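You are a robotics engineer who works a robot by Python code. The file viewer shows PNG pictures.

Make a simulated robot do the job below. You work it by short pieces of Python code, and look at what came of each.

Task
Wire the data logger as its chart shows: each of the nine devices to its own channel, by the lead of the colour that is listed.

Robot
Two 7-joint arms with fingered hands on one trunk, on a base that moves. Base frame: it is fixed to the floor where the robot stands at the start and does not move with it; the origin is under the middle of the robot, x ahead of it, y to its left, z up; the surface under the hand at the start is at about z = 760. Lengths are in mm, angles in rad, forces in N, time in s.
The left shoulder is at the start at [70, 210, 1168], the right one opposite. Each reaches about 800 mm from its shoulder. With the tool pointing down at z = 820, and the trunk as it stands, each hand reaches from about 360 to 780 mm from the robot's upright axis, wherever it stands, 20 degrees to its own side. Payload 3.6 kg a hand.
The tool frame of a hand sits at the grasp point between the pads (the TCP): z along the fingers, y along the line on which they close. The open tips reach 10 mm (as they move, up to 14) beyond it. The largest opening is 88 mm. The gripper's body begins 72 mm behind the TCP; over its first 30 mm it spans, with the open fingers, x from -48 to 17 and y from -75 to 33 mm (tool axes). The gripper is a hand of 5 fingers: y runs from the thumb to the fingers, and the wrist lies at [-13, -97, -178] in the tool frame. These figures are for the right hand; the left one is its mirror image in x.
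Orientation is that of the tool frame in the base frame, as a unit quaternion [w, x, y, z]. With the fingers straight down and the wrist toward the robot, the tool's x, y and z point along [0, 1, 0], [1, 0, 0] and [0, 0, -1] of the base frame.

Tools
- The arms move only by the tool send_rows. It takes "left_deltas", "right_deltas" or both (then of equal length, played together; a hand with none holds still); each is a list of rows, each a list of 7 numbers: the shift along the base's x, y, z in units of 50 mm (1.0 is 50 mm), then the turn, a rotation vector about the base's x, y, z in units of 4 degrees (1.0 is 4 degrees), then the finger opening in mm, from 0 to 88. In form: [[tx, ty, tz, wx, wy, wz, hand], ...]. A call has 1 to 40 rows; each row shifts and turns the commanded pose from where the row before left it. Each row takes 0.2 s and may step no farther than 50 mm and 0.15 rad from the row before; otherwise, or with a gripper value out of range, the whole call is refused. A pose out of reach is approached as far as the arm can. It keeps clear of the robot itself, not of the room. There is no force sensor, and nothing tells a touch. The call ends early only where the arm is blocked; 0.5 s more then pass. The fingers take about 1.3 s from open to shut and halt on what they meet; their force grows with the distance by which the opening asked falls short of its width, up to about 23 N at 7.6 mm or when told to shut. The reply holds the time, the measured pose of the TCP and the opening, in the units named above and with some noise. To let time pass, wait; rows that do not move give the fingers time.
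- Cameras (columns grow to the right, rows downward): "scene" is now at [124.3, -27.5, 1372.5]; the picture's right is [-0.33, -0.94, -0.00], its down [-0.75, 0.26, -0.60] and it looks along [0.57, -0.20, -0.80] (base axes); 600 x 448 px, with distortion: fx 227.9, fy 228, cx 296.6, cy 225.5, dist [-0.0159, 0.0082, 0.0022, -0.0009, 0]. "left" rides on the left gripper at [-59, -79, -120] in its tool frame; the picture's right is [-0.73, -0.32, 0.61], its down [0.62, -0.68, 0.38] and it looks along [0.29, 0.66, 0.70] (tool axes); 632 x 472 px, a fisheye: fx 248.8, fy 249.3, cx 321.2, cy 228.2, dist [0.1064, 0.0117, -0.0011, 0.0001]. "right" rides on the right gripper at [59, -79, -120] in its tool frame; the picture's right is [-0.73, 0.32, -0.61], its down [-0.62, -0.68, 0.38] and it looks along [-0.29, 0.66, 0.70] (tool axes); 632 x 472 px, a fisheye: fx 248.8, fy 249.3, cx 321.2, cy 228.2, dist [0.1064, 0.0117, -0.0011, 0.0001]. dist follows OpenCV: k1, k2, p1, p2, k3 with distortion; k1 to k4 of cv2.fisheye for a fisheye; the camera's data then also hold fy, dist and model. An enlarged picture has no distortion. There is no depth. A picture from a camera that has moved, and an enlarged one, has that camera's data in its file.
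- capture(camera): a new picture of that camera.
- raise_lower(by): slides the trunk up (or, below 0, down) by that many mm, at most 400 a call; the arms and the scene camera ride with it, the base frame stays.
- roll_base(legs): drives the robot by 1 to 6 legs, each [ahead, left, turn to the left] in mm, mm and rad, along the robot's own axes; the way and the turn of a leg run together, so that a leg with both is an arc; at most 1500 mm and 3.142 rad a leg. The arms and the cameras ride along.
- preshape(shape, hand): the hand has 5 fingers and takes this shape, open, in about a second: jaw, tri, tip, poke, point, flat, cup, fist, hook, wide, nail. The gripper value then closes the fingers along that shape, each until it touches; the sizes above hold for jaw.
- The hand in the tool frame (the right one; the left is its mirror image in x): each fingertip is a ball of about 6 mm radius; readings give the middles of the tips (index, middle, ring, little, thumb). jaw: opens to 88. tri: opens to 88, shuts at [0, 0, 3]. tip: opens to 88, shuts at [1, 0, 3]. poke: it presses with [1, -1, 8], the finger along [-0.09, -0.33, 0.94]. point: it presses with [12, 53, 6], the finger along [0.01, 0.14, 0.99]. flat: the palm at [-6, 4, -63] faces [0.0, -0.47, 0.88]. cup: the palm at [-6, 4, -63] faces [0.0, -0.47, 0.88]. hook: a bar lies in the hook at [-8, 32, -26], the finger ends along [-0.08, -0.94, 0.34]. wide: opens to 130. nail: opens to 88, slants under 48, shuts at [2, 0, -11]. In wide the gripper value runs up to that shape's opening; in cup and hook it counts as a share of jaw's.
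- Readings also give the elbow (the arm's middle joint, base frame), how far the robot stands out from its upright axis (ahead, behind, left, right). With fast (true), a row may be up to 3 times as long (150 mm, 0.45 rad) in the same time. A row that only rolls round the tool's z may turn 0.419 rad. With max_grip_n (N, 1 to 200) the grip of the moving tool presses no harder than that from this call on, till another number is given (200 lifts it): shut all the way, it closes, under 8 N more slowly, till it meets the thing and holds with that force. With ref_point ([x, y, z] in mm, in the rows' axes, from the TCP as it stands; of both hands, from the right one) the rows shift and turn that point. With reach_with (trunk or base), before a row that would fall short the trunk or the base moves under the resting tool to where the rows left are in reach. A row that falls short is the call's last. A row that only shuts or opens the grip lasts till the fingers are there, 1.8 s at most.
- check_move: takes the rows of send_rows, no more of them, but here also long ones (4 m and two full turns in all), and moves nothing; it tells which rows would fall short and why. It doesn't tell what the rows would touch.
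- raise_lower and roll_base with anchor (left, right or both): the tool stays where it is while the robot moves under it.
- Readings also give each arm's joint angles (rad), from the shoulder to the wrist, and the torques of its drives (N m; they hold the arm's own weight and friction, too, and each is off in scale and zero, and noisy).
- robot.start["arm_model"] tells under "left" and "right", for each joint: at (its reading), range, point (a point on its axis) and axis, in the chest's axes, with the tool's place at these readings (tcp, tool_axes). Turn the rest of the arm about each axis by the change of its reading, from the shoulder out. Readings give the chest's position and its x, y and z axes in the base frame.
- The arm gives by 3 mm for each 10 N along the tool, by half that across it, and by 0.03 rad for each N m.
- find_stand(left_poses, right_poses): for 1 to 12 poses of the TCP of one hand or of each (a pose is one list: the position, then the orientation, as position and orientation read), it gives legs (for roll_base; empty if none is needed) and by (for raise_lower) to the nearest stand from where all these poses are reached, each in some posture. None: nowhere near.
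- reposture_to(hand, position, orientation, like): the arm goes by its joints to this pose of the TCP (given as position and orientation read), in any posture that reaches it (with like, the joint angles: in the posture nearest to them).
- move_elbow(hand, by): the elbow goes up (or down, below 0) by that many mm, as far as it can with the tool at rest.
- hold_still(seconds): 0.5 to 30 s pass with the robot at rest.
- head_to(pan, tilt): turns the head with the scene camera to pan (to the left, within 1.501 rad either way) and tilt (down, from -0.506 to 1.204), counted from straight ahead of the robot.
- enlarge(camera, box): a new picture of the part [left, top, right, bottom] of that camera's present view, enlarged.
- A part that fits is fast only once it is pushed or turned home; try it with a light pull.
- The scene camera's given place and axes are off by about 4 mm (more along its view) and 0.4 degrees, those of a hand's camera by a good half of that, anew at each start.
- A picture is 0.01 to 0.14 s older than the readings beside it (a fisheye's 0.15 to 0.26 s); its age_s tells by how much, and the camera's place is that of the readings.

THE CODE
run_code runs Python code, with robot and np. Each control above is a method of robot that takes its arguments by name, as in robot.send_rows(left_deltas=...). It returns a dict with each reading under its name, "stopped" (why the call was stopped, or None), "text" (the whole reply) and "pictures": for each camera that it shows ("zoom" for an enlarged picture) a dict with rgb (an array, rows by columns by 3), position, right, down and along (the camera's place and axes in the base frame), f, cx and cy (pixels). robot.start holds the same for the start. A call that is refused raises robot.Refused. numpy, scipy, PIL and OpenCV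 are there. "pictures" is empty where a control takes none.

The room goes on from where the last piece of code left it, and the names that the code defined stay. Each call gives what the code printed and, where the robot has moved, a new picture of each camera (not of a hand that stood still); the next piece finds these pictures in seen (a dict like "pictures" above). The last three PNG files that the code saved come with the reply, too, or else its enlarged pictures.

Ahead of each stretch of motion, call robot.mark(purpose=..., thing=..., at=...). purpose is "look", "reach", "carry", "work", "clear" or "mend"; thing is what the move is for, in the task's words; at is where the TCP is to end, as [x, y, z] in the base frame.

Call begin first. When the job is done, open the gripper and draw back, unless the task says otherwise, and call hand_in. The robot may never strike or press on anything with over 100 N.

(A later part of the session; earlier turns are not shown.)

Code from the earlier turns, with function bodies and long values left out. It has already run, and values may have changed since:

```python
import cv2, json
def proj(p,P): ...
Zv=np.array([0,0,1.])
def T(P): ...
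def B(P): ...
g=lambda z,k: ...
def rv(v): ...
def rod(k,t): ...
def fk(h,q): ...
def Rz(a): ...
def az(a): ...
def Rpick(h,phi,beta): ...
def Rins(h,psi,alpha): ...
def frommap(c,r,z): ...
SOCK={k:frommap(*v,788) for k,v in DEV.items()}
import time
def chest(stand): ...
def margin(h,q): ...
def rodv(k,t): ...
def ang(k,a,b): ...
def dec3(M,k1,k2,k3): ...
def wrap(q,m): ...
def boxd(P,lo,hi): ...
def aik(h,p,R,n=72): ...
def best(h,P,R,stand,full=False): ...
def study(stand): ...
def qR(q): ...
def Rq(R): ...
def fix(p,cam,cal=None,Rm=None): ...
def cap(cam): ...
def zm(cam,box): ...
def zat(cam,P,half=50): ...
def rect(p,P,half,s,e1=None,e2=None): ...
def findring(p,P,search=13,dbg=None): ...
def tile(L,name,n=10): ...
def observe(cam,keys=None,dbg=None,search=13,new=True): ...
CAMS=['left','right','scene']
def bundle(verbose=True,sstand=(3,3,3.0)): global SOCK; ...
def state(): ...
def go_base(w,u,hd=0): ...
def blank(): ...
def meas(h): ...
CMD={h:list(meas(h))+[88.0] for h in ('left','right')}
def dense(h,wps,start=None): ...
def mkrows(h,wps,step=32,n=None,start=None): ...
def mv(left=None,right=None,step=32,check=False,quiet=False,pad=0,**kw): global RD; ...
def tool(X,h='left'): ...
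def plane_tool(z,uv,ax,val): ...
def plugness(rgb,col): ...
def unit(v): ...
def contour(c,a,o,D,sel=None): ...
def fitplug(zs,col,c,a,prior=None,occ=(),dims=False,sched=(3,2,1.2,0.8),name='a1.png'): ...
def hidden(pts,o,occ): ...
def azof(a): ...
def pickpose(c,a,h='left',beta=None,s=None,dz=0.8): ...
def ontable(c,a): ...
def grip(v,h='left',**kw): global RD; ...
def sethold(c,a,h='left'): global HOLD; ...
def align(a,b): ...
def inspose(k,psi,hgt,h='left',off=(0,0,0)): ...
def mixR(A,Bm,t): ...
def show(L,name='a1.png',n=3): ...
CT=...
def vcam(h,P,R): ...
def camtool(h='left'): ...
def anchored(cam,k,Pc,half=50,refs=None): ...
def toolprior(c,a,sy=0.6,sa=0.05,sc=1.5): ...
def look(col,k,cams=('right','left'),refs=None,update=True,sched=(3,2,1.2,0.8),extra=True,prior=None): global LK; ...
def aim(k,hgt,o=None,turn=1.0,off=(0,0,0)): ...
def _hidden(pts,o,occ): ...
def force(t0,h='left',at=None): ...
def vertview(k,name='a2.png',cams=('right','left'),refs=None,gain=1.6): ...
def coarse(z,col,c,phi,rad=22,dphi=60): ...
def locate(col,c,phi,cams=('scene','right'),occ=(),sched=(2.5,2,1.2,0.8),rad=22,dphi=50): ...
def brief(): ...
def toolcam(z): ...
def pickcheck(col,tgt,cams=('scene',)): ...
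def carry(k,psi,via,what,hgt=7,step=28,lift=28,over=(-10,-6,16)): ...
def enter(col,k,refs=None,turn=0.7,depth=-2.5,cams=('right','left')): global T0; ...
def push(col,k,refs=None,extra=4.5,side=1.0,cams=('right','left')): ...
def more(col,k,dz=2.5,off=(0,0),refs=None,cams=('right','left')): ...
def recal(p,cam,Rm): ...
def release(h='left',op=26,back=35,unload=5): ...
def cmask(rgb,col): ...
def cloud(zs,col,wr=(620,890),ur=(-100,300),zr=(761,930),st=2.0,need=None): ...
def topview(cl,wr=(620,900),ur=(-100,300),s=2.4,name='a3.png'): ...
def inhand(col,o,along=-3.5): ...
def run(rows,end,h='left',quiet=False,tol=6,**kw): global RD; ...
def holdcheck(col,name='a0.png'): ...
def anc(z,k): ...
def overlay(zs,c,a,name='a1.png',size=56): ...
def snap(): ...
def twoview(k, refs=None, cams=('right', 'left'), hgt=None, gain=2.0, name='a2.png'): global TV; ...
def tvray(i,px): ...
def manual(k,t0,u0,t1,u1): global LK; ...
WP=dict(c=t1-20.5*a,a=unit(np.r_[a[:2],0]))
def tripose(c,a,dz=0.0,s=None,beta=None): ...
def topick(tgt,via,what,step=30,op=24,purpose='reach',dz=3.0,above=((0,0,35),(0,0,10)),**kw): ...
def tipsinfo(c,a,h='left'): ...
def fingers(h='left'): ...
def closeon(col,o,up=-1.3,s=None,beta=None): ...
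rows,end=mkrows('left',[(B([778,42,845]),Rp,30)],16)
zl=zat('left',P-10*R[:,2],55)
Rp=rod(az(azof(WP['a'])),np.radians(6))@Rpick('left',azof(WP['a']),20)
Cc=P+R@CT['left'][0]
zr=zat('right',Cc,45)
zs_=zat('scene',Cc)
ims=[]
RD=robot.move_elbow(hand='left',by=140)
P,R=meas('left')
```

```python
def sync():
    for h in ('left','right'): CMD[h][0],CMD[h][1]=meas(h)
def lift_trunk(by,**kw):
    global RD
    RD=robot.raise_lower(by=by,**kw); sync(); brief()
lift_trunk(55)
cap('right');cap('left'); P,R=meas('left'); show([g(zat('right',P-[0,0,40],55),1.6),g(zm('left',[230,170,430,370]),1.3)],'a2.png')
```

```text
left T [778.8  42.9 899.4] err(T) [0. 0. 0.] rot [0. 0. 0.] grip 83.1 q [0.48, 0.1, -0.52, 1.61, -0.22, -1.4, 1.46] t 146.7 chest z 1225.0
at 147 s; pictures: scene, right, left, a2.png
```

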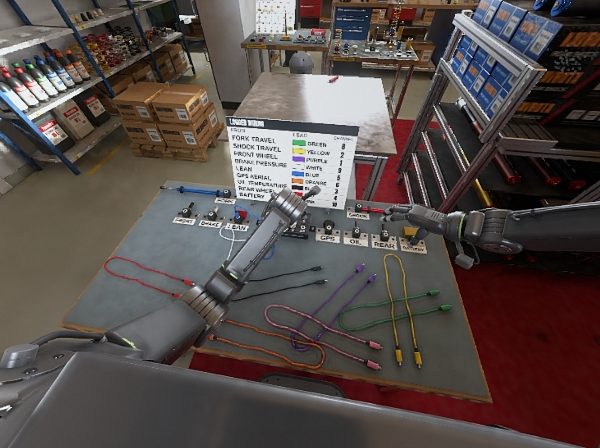

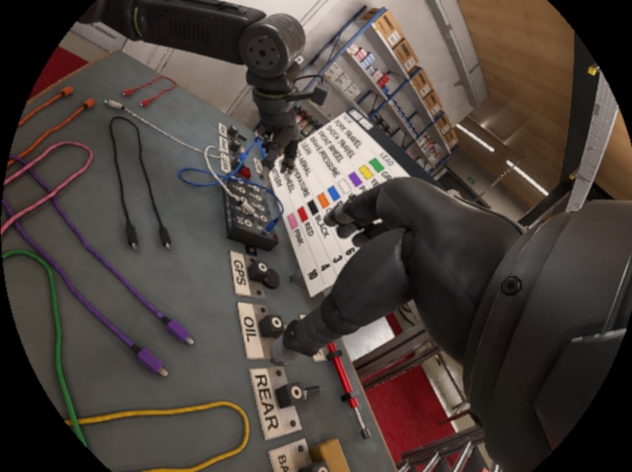

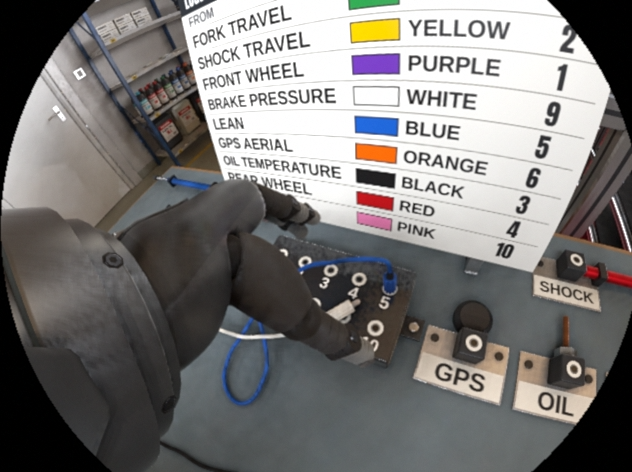

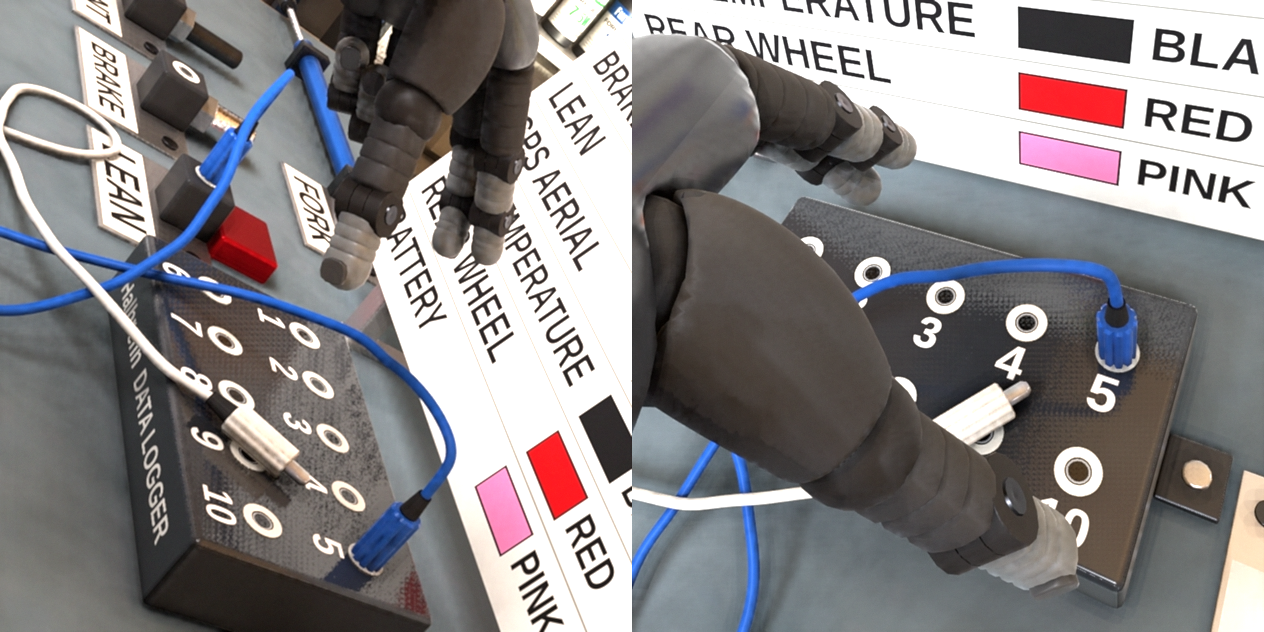

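```python
zl,_=anchored('left',10,WP['c']); zr,_=anchored('right',10,WP['c'])
o=fitplug([zl,zr],'white',WP['c'],WP['a'],prior=lambda c,a:[(c[2]-799.4)/0.4,a[2]/0.01],sched=(4,3,2,1.2,0.8),name='a0.png'); print(T(o['c']),azof(o['a'])+13.9)
BETA=20; ROLL=6; SG_=-5.5
tgt=o; Pp,Rp=tripose(tgt['c'],tgt['a'],dz=3)
topick(tgt,[(Pp+B([-12,-12,55]),mixR(CMD['left'][1],Rp,0.7),24)],'white lead, first plug',purpose='mend',above=((-5,-5,28),(0,0,12)),step=20)
for cam in CAMS: cap(cam)
zs=[toolcam(zat('left',tgt['c'],55)),zat('right',tgt['c'],40)]
overlay(zs,tgt['c'],tgt['a'],size=80); tipsinfo(tgt['c'],tgt['a'])
```

```text
[799.5  56.5 795.9] -50.658581998001615
left T [797.4  57.8 807.1] err(T) [-0.7  0.2  1.1] rot [-4.7  1.3  4. ] grip 23.3 q [0.49, 0.1, -0.59, 1.27, -0.3, -1.11, 1.45] t 149.6 chest z 1225.0 
index along 5.6 across 16.6 up 13.6 [-7.8 17.5  2.2]
middle along -8.1 across 17.1 up 7.9 [ 7.1 17.5  2.9]
thumb along -1.8 across -18.2 up 6.6 [  0.5 -17.8   2.8]
at 150 s; pictures: scene, left, a0.png, a1.png
```

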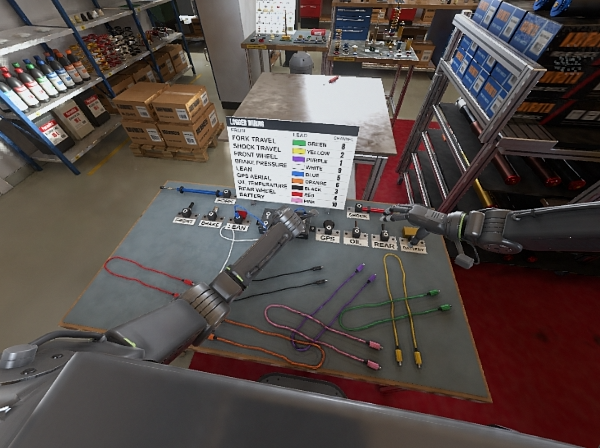

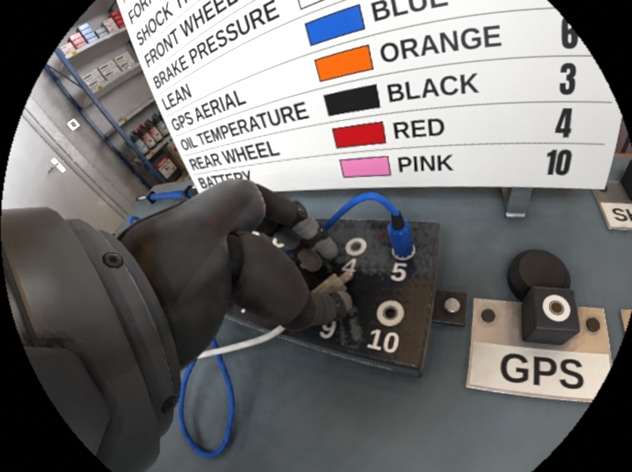

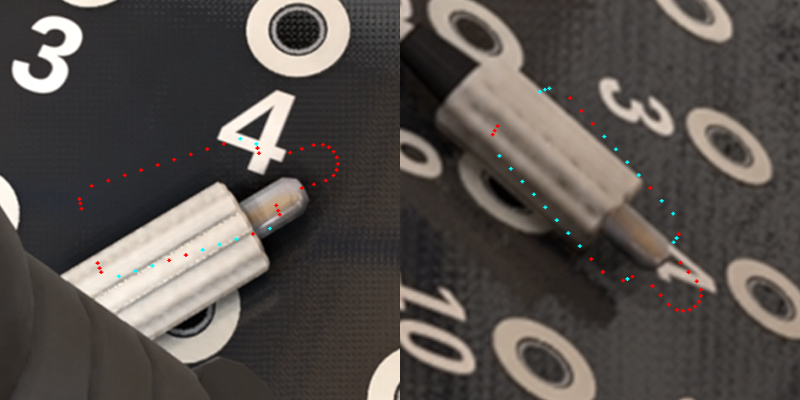

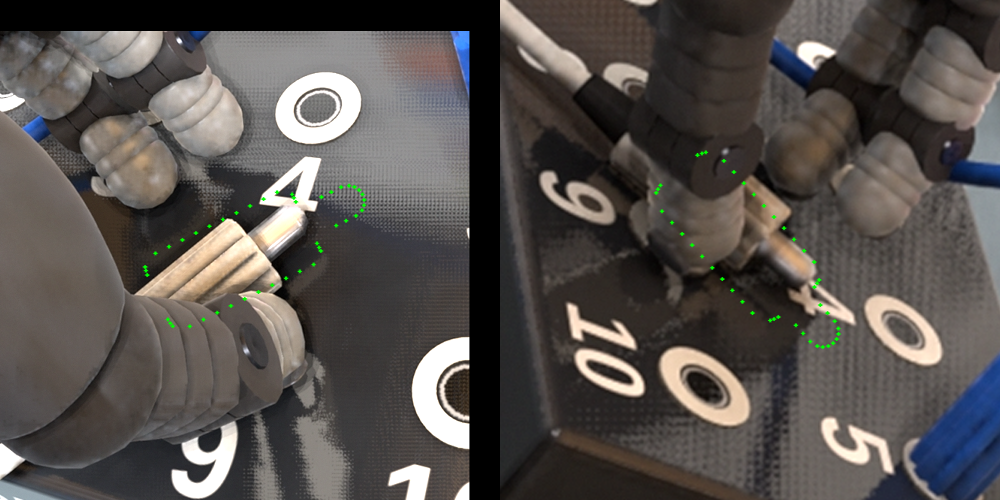

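```python
def plan(zs,C,half=35,s=8,name='a1.png',gain=1.5):
    ims=[]
    for z in zs:
        if z is None: continue
        im=np.clip(rect(z,C,half,s)*gain,0,255).astype(np.uint8); t=T(C)
        for w in np.arange(np.ceil((t[0]-half)/10)*10,t[0]+half,10):
            cv2.putText(im,'%d'%w,(0,int((t[0]+half-w)*s)+4),0,0.4,(255,255,0))
            for u in np.arange(np.ceil((t[1]-half)/10)*10,t[1]+half,10): cv2.circle(im,(int((t[1]+half-u)*s),int((t[0]+half-w)*s)),1,(255,255,0),-1)
        for u in np.arange(np.ceil((t[1]-half)/10)*10,t[1]+half,10): cv2.putText(im,'%d'%u,(int((t[1]+half-u)*s)-8,10),0,0.4,(255,255,0))
        ims.append(im)
    show(ims,name)
zl,b1=anchored('left',10,WP['c'],half=70); zr,b2=anchored('right',10,WP['c']); print(b1,b2)
plan([zl,zr],B([792,62,799.5]))
```

```text
(10, array([ 0.4, -0.3,  0.1]), np.float64(7.687650139140789)) (10, array([-0.3, -0.5, -1. ]), np.float64(7.762589486896183))
at 150 s; pictures: a1.png
```

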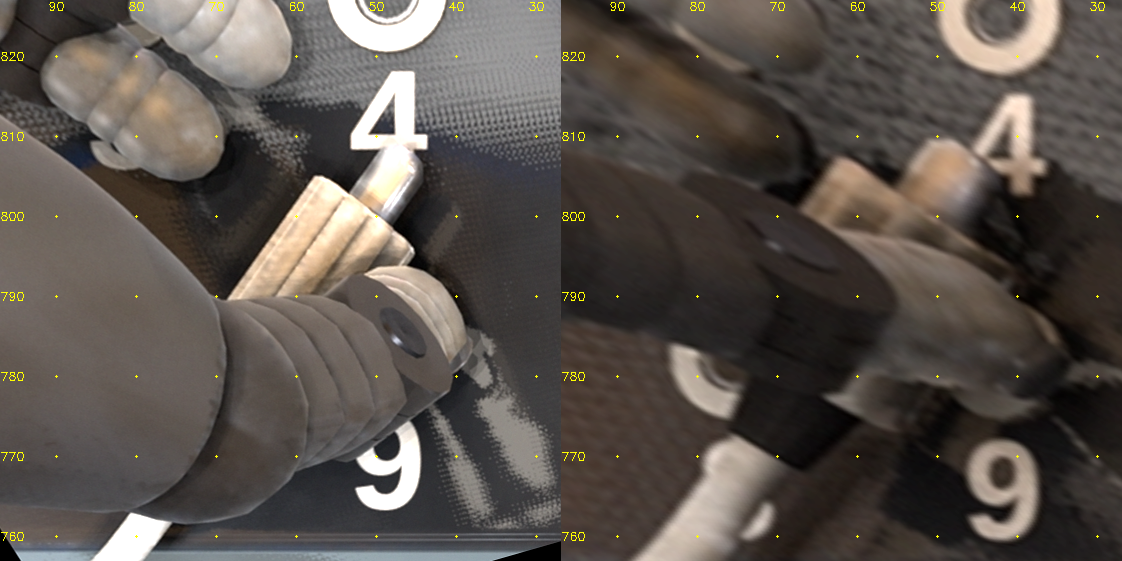

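```python
tgt=dict(c=B([789.4,59.3,799.5]),a=az(-36-13.9)); Pp,Rp=tripose(tgt['c'],tgt['a'],dz=3)
robot.mark(purpose='mend',thing='white lead, first plug',at=[float(x) for x in Pp])
rows,end=mkrows('left',[(Pp,Rp,24)],22); run(rows,end); tipsinfo(tgt['c'],tgt['a'])
cap('left'); overlay([toolcam(zat('left',tgt['c'],55))],tgt['c'],tgt['a'],size=70,name='a0.png')
GN=16; closeon('white',tgt,up=-0.8); SN=[snap()]
rows,end=mkrows('left',[(CMD['left'][0]+[0,0,24],None)],8); run(rows,end); SN.append(snap()); print([RD['left_fingertips'][i] for i in (0,1,4)])
show(SN,'a1.png',4); cap('right'); P,R=meas('left'); show([g(zat('right',P,28),1.5)],'a2.png')
```

```text
left T [786.1  61.1 806.5] err(T) [-0.5  0.3  0.5] rot [-1.4  0.5  1.9] grip 25.2 q [0.49, 0.03, -0.58, 1.24, -0.46, -1.29, 1.67] t 151.5 chest z 1225.8 
index along 4.3 across 16.9 up 9.4 [-7.8 17.5  2.2]
middle along -9.4 across 17.5 up 3.7 [ 7.1 17.5  2.9]
thumb along -2.9 across -18.8 up 3.3 [ -0.1 -18.7   1.9]
left T [786.5  60.9 805. ] err(T) [-0.7  0.4  2.8] rot [-1.9 -6.   1.7] grip 11.1 q [0.49, 0.02, -0.58, 1.23, -0.47, -1.28, 1.68] t 153.5 chest z 1224.8 
F [-0.9 -1.  -5.6] [[-6.7, 10.6, 2.4], [6.8, 11.4, 2.6], [-0.7, -7.7, 1.3]]
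left T [786.9  61.1 826.9] err(T) [-0.3  0.6  0.7] rot [ 0.3 -0.3  4.2] grip 6.1 q [0.49, 0.03, -0.57, 1.31, -0.45, -1.34, 1.63] t 155.0 chest z 1225.3 
[[-6.3, 3.4, 1.9], [7.8, 6.1, 1.7], [-1.8, -2.9, 0.4]]
at 156 s; pictures: scene, left, a0.png, a1.png, a2.png
```

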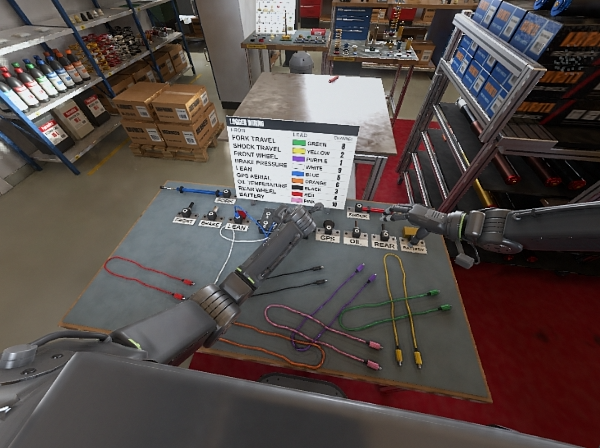

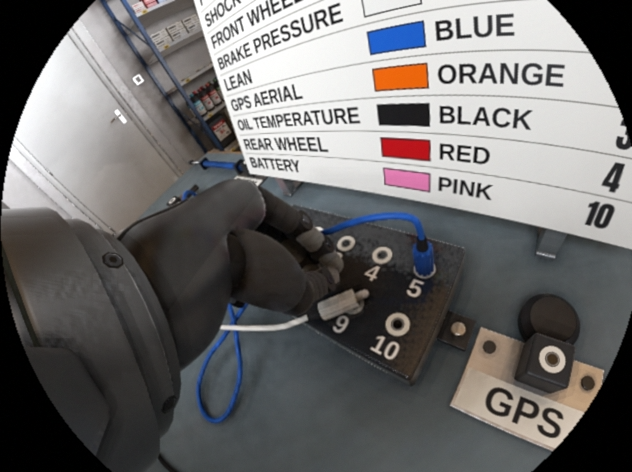

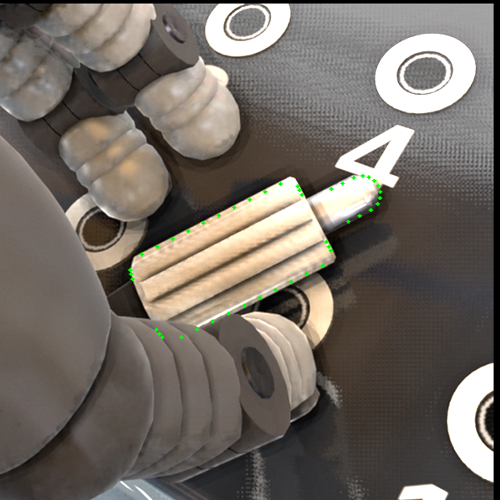

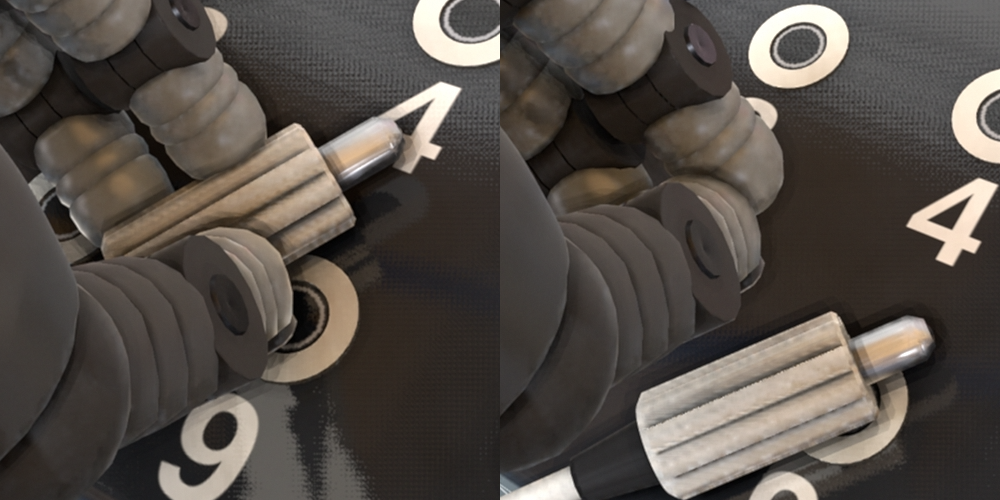

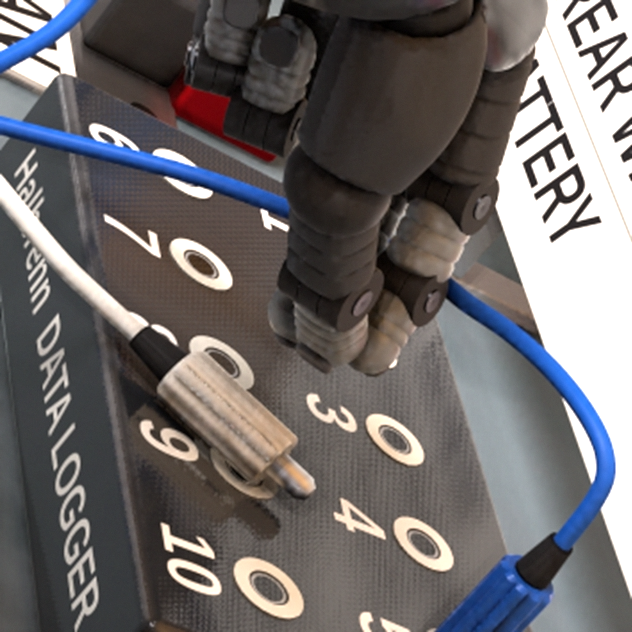

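```python
cap('left');cap('right'); zl,b1=anchored('left',10,B([785,60,799.5]),half=70); zr,b2=anchored('right',10,B([785,60,799.5])); print(b1,b2)
plan([zl,zr],B([785,62,799.5]))
st=(163,-42,0,1225)
for ps in (-80,-100,-120): print(ps,best('left',SOCK[9]+[0,0,25],Rins('left',ps-13.9,52),st))
```

```text
(10, array([-0.2, -0.3, -0.1]), np.float64(7.632685563275204)) (10, array([-0.4, -0.2, -0.7]), np.float64(7.710100517946175))
-80 (np.float64(0.9732751326922631), array([ 0.9,  0.6, -1.5,  1.4,  0. , -0.3,  0.1]), array([ 453.7,  311.7, 1062.2]))
-100 (np.float64(0.9020631461456223), array([ 0.7,  0.5, -1. ,  1.2,  1.7, -0.5, -2.1]), array([ 425.1,  299.7, 1020. ]))
-120 (np.float64(0.5630751896156876), array([ 0.9,  0.4, -1.1,  0.9, -1. ,  0.9,  0.5]), array([ 459.6,  276.9, 1044.5]))
at 156 s; pictures: a1.png
```

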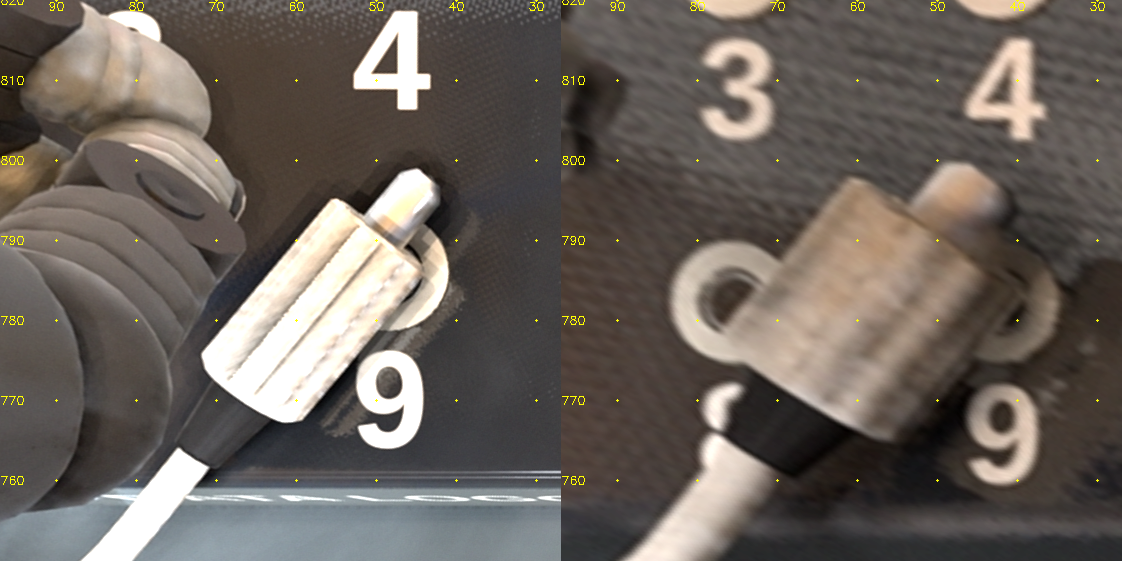

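```python
BETA=40; ROLL=0; GP=np.array([0,0.5,2.8]); SG_=-3.0
def fingers(h='left'):
    P,R=meas(h); ft=np.array(RD[h+'_fingertips']); i,t=ft[0],ft[4]
    L=[(i+[0,2,0],7.5),(i+[0,6,-5],7),(i+[0,11,-10],8),(t+[0,-2,0],8.5),(t+[0,-4,-8],9),(t+[0,-7,-15],11),(t+[0,-8,-25],11),(t+[0,-8,-35],12),(np.array([0,-30,-48]),16),(np.array([0,-30,-65]),18)]
    return [(P+R@np.array(p,float),r) for p,r in L]
def tipsinfo(c,a,h='left'):
    P,R=meas(h); ft=np.array(RD[h+'_fingertips']); p=az(azof(a)); n=np.cross(Zv,p)
    print('; '.join('%s along %.1f across %.1f up %.1f'%(nm,(P+R@f-c)@p,(P+R@f-c)@n,(P+R@f-c)[2]) for nm,f in (('index',ft[0]),('thumb',ft[4]))))
tgt=dict(c=B([780.0,58.8,799.5]),a=az(-39.5-13.9)); Pp,Rp=tripose(tgt['c'],tgt['a'],dz=3)
robot.mark(purpose='mend',thing='white lead, first plug',at=[float(x) for x in Pp])
mv([(B([760,40,830]),Rp,20)],[(CMD['right'][0]+[0,0,-65],None)],step=24)
RD=robot.preshape(shape='tip',hand='left'); CMD['left'][2]=88.
run([[0,0,0,0,0,0,24.]],(CMD['left'][0],CMD['left'][1],24.),quiet=True)
topick(tgt,[],'white lead, first plug',purpose='mend',above=((-3,-3,18),),step=12)
cap('left'); cap('right'); overlay([toolcam(zat('left',tgt['c'],55)),zat('right',tgt['c'],40)],tgt['c'],tgt['a'],size=80); tipsinfo(tgt['c'],tgt['a'])
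```

```text
!!! time: 157.4
left_position: [750.2, -142.7, 830.8]
left_orientation: [0.296, 0.422, 0.844, -0.147]
left_gripper_width: 18.9
left_shape: tri
left_fingertips: [[-8.5, 14.8, 2.9], [7.0, 15.5, 3.0], [20.6, -6.5, -47.1], [29.2, -6.3, -52.3], [-0.5, -15.0, 2.4]]
left_joint angles: [0.307, 0.143, -0.564, 1.555, -0.368, -1.096, 1.792]
left_joint torques: [10.43, -0.66, 0.81, 4.47, -0.23, 0.38, -0.05]
left_elbow: [388.7, 103.1, 933.3]
right_position: [600.2, -394.9, 914.9]
right_orientation: [0.08, 0.365, 0.905, 0.201]
right_gripper_width: 87.9
right_shape: jaw
right_fingertips: [[4.6, 49.2, 1.7], [-8.4, 50.0, 2.8], [-22.5, 50.5, -0.5], [-35.7, 47.6, -15.8], [-0.2, -50.0, 0.9]]
right_joint angles: [-1.166, 2.56, 0.115, 1.723, 1.386, 0.771, 0.281]
right_joint torques: [11.91, 2.34, 2.25, -1.64, 0.12, 0.57, -0.01]
right_elbow: [370.3, -526.9, 1296.8]
right hand out of reach, approached as far as the arm can: row 6 (row 6: joint 1, 2 at its end (1 is at the shoulder); short by 8.0 mm and 0.0 rad)
left joints allow a turn about the tool's z of: [6.283, -0.524]
right joints allow a turn about the tool's z of: [1.047, 0.0]
trunk travel left (down, up): [-757.0, 183.0]
robot x, y, heading: [147.7, -79.9, -0.241]
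stands out: [621.0, 267.0, 306.0, 446.0]
chest position: [152.1, -86.3, 1225.7]
chest axes: [[0.9705, -0.241, -0.0027], [0.241, 0.9705, 0.0008], [0.0024, -0.0014, 1.0]]
head pan, tilt: [0.152, 0.902]
left T [762.5  41.7 830.8] err(T) [2.5 1.7 0.8] rot [20.5 13.2  5.3] grip 18.9 q [0.31, 0.14, -0.56, 1.56, -0.37, -1.1, 1.79] t 157.4 chest z 1225.7 
Traceback (most recent call last):
  File "code75", line 12, in <module>
    mv([(B([760,40,830]),Rp,20)],[(CMD['right'][0]+[0,0,-65],None)],step=24)
    ~~^^^^^^^^^^^^^^^^^^^^^^^^^^^^^^^^^^^^^^^^^^^^^^^^^^^^^^^^^^^^^^^^^^^^^^
  File "code19", line 41, in mv
    if bad: raise RuntimeError('move fell short')
            ^^^^^^^^^^^^^^^^^^^^^^^^^^^^^^^^^^^^^
RuntimeError: move fell short
at 157 s; pictures: scene, right, left
```

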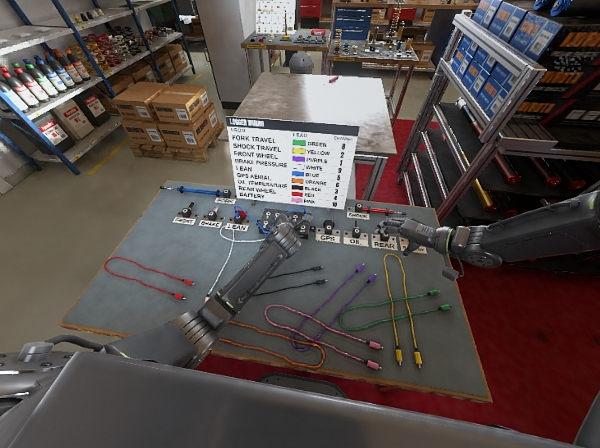

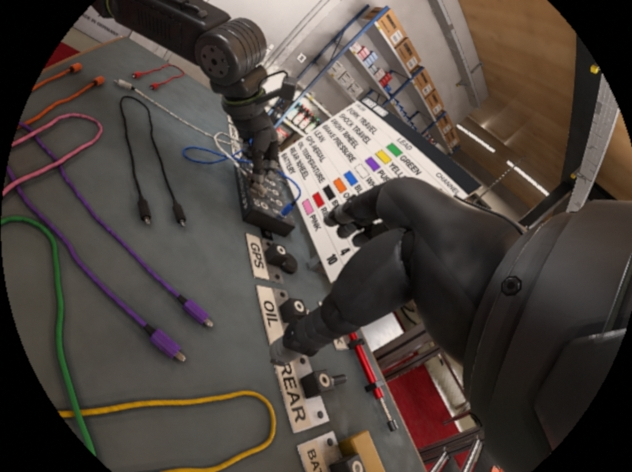

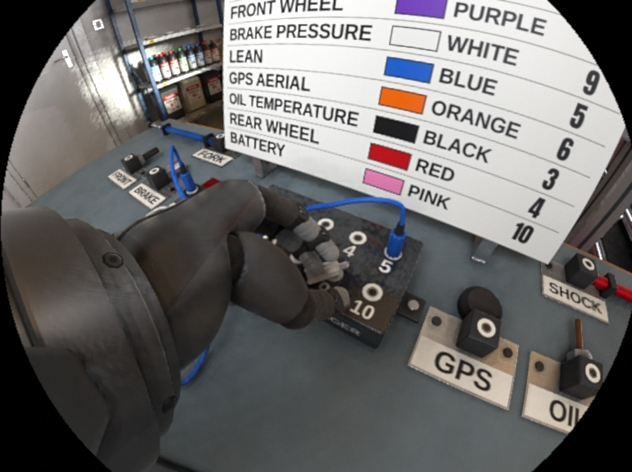

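```python
sync()
RD=robot.preshape(shape='tip',hand='left'); CMD['left'][2]=88.; sync()
run([[0,0,0,0,0,0,24.]],(CMD['left'][0],CMD['left'][1],24.),quiet=True)
topick(tgt,[],'white lead, first plug',purpose='mend',above=((-3,-3,18),),step=12)
cap('left'); cap('right'); overlay([toolcam(zat('left',tgt['c'],55)),zat('right',tgt['c'],40)],tgt['c'],tgt['a'],size=80); tipsinfo(tgt['c'],tgt['a'])
```

```text
left T [775.9  62.3 803.3] err(T) [-1.1  1.7 -1.2] rot [-0.8  0.6  7.2] grip 25.1 q [0.34, 0.2, -0.6, 1.44, -0.34, -0.97, 1.89] t 162.2 chest z 1225.2 
index along -3.7 across 18.3 up 0.4; thumb along -3.5 across -18.6 up 2.0
at 162 s; pictures: scene, left, a1.png
```

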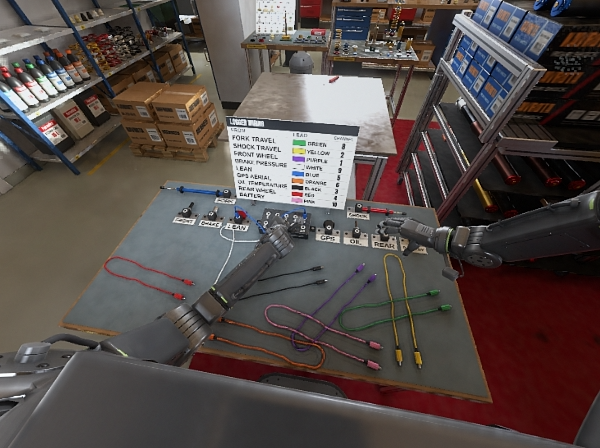

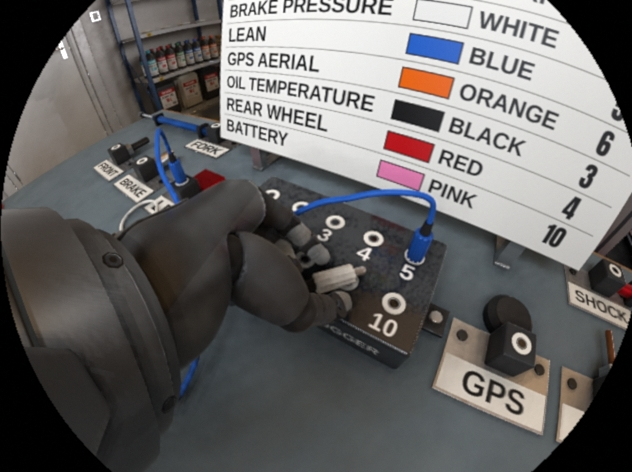

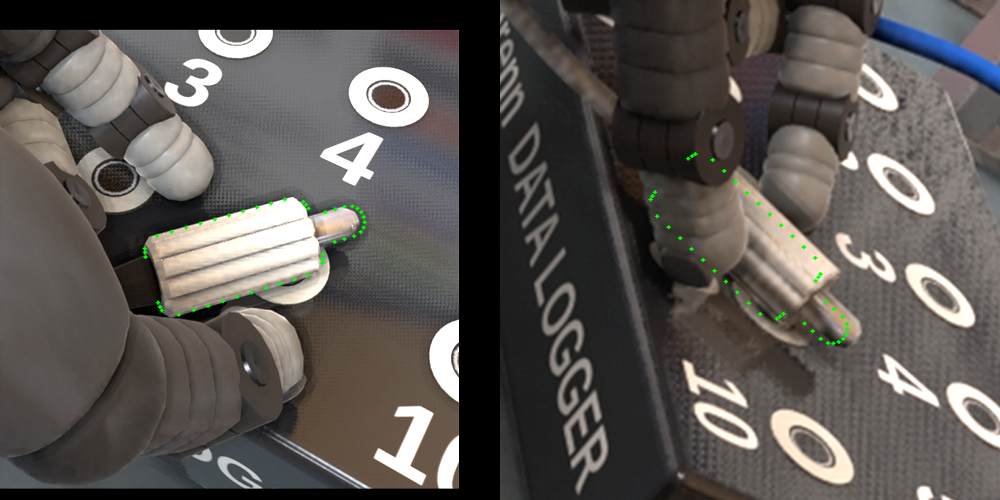

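```python
HP=np.array([[-59,-79,-120],[-66,-95,-137],[0,-30,-12],[0,-38,-50],[-10,35,-27],[23,22,-26],[13,-97,-178],[13,-65,-135]]); HR=np.array([11,11,9,16,8,8,55,40])
def survey(Rs,trail,P=None,st=None):
    a0=np.array([-np.sin(np.radians(52)),0,np.cos(np.radians(52))]); d0=np.array([a0[2],0,-a0[0]])
    for R in Rs:
        t=R.T@unit(az(trail-13.9)+[0,0,-0.15]); bend=np.degrees(np.arccos(-t@a0)); n=unit(t-(t@a0)*a0); low=((HP@R.T)[:,2]-HR)
        s='pitch %3.0f bend %3.0f out %4.0f side %4.0f low %4.0f(%d)'%(np.degrees(np.arcsin(-(R@a0)[2])),bend,bend*(n@d0),bend*n[1],low.min(),low.argmin())
        if P is not None: b=best('left',P,R,st); s+=' reach %.2f'%b[0]
        print(s)
R0=CMD['left'][1]; Ri=Rins('left',-95-13.9,52); st=(163,-42,0,1225)
survey([mixR(R0,Ri,t) for t in np.linspace(0,1,7)],112,B([770,50,850]),st)
def Rplug(phi,pitch,roll,alpha=52):
    # plug heading phi (base), pin pitched down by pitch, hand rolled about the plug (thumb down for roll>0)
    R=Rpick('left',phi,90-alpha); p=az(phi); R=rod(p,np.radians(roll))@R; return rod(az(phi+90),np.radians(pitch))@R
print(np.round(Rplug(-68-13.9,90,117)-Ri,2).max())
survey([Rplug(ph-13.9,pi,ro) for ph,pi,ro in [(-40,0,0),(-50,10,25),(-60,25,50),(-66,45,72),(-68,65,95),(-68,90,117)]],112,B([770,50,850]),st)
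```

```text
pitch  -2 bend  29 out    7 side   28 low   -3(5) reach 0.33
pitch   6 bend  19 out   18 side    6 low   -8(2) reach 0.53
pitch  19 bend  28 out   22 side  -17 low  -14(2) reach 0.71
pitch  35 bend  46 out   19 side  -42 low  -16(2) reach 0.90
pitch  52 bend  65 out    8 side  -64 low  -15(2) reach 0.99
pitch  71 bend  83 out  -13 side  -82 low   -9(2) reach 1.02
code77:7: RuntimeWarning: invalid value encountered in arcsin
  s='pitch %3.0f bend %3.0f out %4.0f side %4.0f low %4.0f(%d)'%(np.degrees(np.arcsin(-(R@a0)[2])),bend,bend*(n@d0),bend*n[1],low.min(),low.argmin())
pitch nan bend  99 out  -45 side  -88 low   -2(2) reach 1.06
-0.0
pitch  -0 bend  29 out    9 side   28 low   -2(5) reach 0.30
pitch  10 bend  26 out   24 side    9 low  -12(2) reach 0.43
pitch  25 bend  34 out   28 side  -20 low  -21(2) reach 0.65
pitch  45 bend  54 out   19 side  -50 low  -22(2) reach 0.86
pitch  65 bend  74 out   -6 side  -73 low  -27(1) reach 1.04
pitch  90 bend  99 out  -45 side  -88 low   -2(2) reach 1.06
at 162 s; pictures: none, as the robot has not moved
```

```python
GN=16; closeon('white',tgt,up=-2.0); SN=[snap()]
HOLD=(np.array([-2.0,0.8,7.0]),unit(np.array([-0.785,0,0.62])))
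Pi,Ri=inspose(9,-90,12); P0,R0,_=CMD['left']; robot.mark(purpose='carry',thing='white lead to channel 9',at=[float(x) for x in Pi])
for WL in ([(P0+[0,0,22],R0)],[(B([772,52,842]),mixR(R0,Ri,0.5))],[(Pi+B([-6,0,9]),mixR(R0,Ri,0.85)),(Pi,Ri)]):
    rows,end=mkrows('left',WL,26 if len(SN)>1 else 8); run(rows,end); SN.append(snap()); ft=RD['left_fingertips']; print(ft[0],ft[4])
    if ft[0][1]-ft[4][1]<12: break
show(SN,'a1.png',4)
twoview(9,refs=[10,4,8],gain=1.6)
```

```text
left T [775.5  60.7 801.5] err(T) [-1.6  0.9  2. ] rot [-5.1 -1.6  3.7] grip 17.3 q [0.34, 0.2, -0.6, 1.42, -0.34, -0.95, 1.89] t 163.5 chest z 1224.4 
F [-0.6  0.4 -5. ] [[-4.0, 8.8, 1.9], [6.2, -2.9, -47.5], [-3.2, -10.1, 0.4]]
left T [775.1  60.9 821.4] err(T) [-2.   1.1 -0.1] rot [-1.4  1.5  4.5] grip 14.4 q [0.35, 0.21, -0.59, 1.49, -0.31, -1.02, 1.85] t 164.9 chest z 1225.1 
[-0.6, 10.7, 1.5] [0.1, -10.4, 1.0]
left T [771.4  52.5 839.7] err(T) [-0.6  0.5 -2.3] rot [-2.9  2.5  0.1] grip 10.8 q [0.55, 0.56, -1.06, 1.57, -0.4, -0.59, 1.21] t 169.0 chest z 1224.8 
[-0.6, 10.1, 3.0] [1.3, -10.0, 2.4]
left T [782.6  51.7 833.8] err(T) [-0.8 -0.3 -0.6] rot [-3.8  8.8 -0.4] grip 10.7 q [1.14, 0.64, -1.8, 1.42, -0.33, -0.11, 0.54] t 173.1 chest z 1224.8 
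[-0.6, 10.1, 3.0] [0.3, -9.4, 1.8]
right (9, array([-1.6,  0.4, -1.1])) left (9, array([0.3, 0.2, 0.4]))
at 173 s; pictures: scene, left, a1.png, a2.png
```

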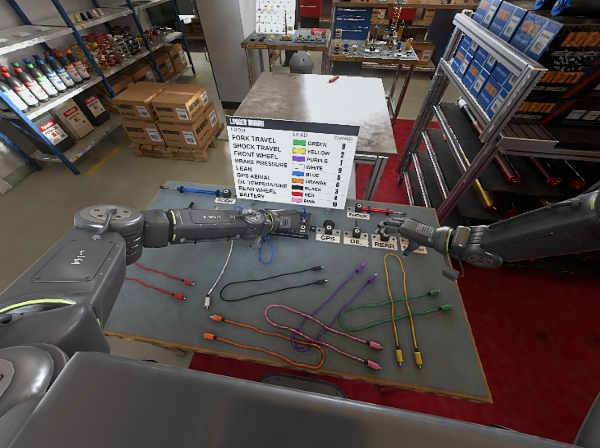

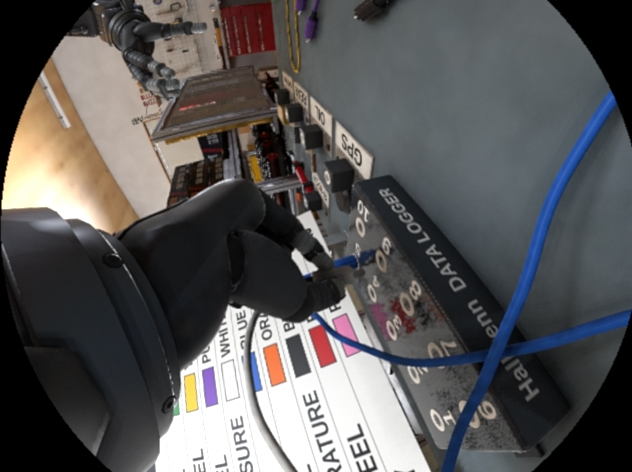

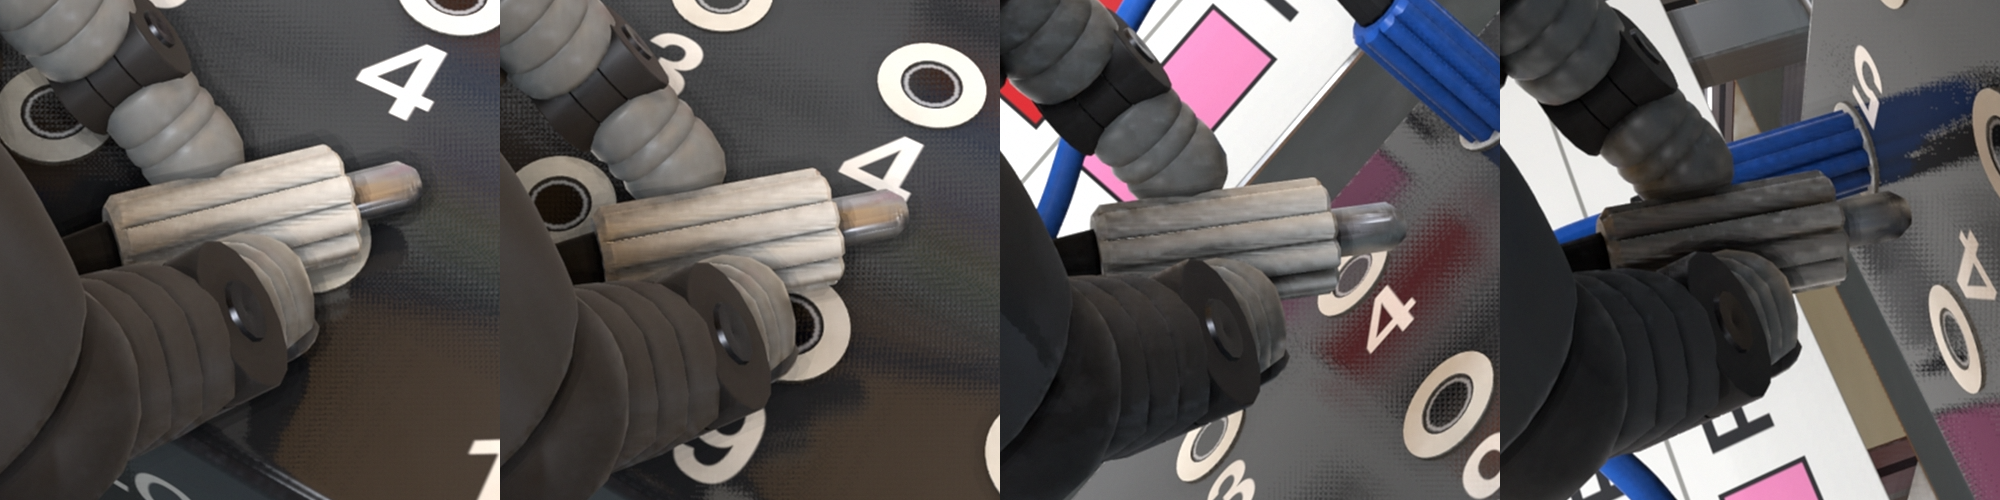

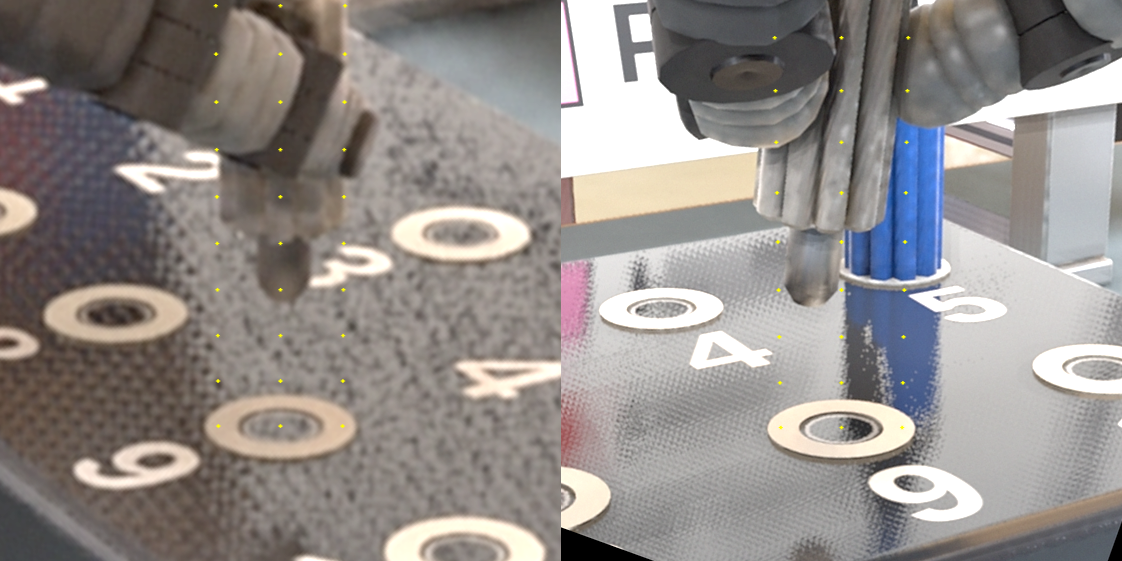

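```python
manual(9,(283,279),(284,20),(251,280),(284,20))
T0=RD['left_joint torques']
Pn,Rn=aim(9,-2,turn=0.9); robot.mark(purpose='work',thing='white plug into channel 9',at=[float(x) for x in Pn-[0,0,7]])
SN=[snap()]; rows,end=mkrows('left',[(Pn+[0,0,5],Rn)],14); rows2,end=mkrows('left',[(Pn,Rn)],3,start=end); run(rows+rows2,end); SN.append(snap()); show(SN,'a0.png'); print(force(T0)[0],RD['left_fingertips'][0],RD['left_fingertips'][4])
twoview(9,refs=[10,4,8],gain=1.8)
```

```text
hold c [-0.1  0.6  7.2] a [-73.4 -11.6  67. ] alpha 47.6
tip-sock [ 2.   2.4 12.9] tilt% [ 6.3 11. ] [0.4, 0.4]
left T [782.4  51.9 819.2] err(T) [-0.7 -0.5 -0.7] rot [-1.   0.4 -3.2] grip 10.7 q [1.01, 0.64, -1.64, 1.33, -0.35, 0.03, 0.53] t 175.0 chest z 1224.8 
[ 1.4 -1.3 -2.8] [-0.6, 10.1, 3.0] [0.3, -9.4, 1.8]
right (10, array([-1.4,  0.2, -1.2])) left (10, array([0.6, 0.5, 0.6]))
at 175 s; pictures: scene, left, a0.png, a2.png
```

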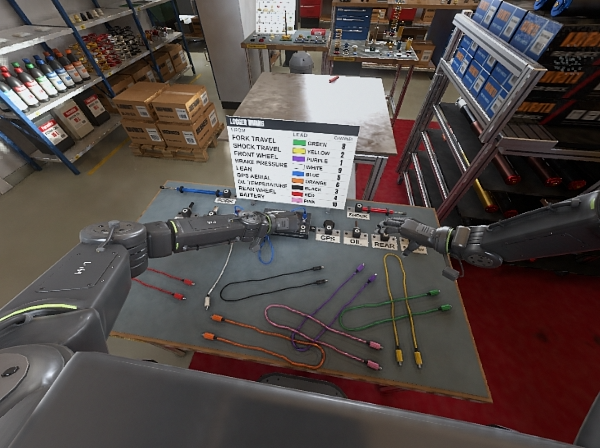

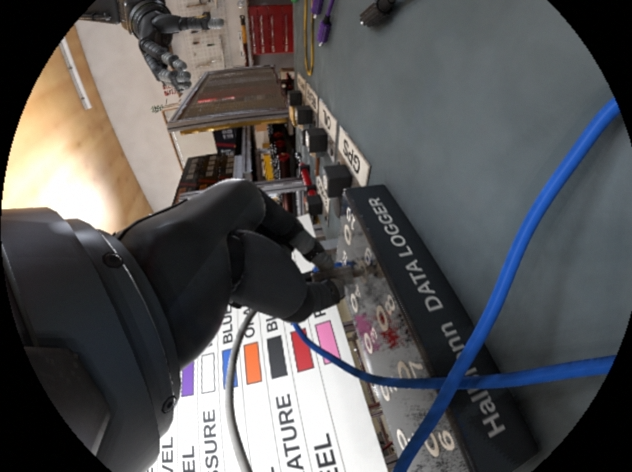

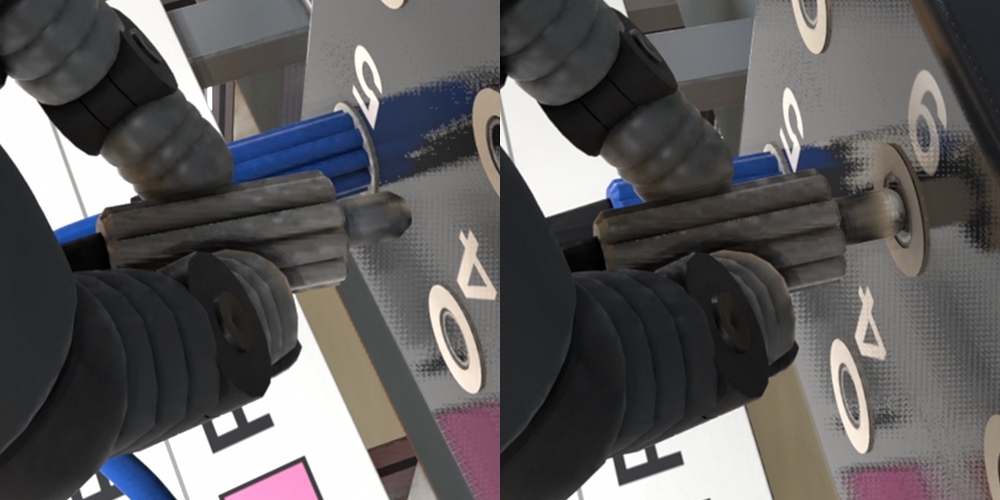

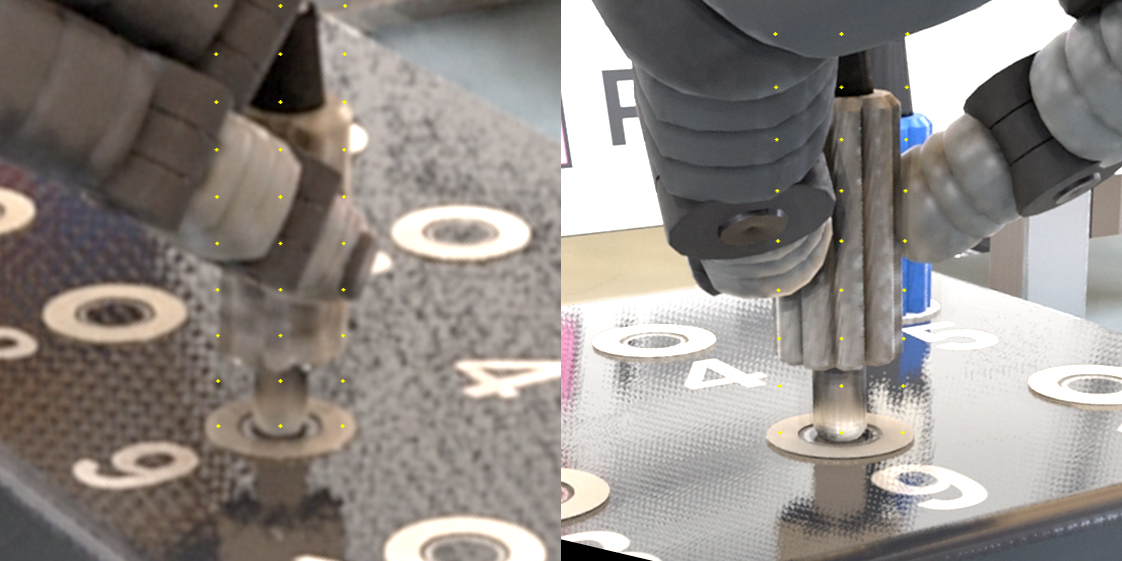

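```python
def pushm(k,depth,refs=None,extra=7.0,side=1.0,gn=200,gain=1.8,cams=('right','left'),off=(0,0)):
    P,R=meas('left'); y=az(azof(R[:,1])); qd=az(azof(R[:,2])); lat=side*(-1.3*y+1.7*qd)+B([off[0],off[1],0]); dz=-(9.6-depth+extra); P0=CMD['left'][0]
    rows,end=mkrows('left',[(P0+0.2*lat+[0,0,0.3*dz],None),(P0+0.85*lat+[0,0,0.7*dz],None),(P0+lat+[0,0,dz],None)],3.5,n=6); run(rows,end,tol=11,max_grip_n=gn)
    print('F',force(T0)[0],RD['left_fingertips'][0],RD['left_fingertips'][4]); time.sleep(0.3); twoview(k,refs=refs,gain=gain,cams=cams)
pushm(9,1.8,refs=[10,4,8])
```

```text
left T [780.1  53.4 810.5] err(T) [-4.6 -0.1  5.4] rot [-8.4  0.3 -6.6] grip 8.4 q [0.96, 0.62, -1.58, 1.28, -0.36, 0.06, 0.5] t 176.5 chest z 1225.4 
F [  5.6  -0.2 -16.9] [-1.4, 9.4, 3.5] [4.4, -5.6, 0.6]
right (10, array([-0.6, -0.1, -0.9])) left (10, array([1.4, 1.4, 0.7]))
at 176 s; pictures: scene, left, a2.png
```

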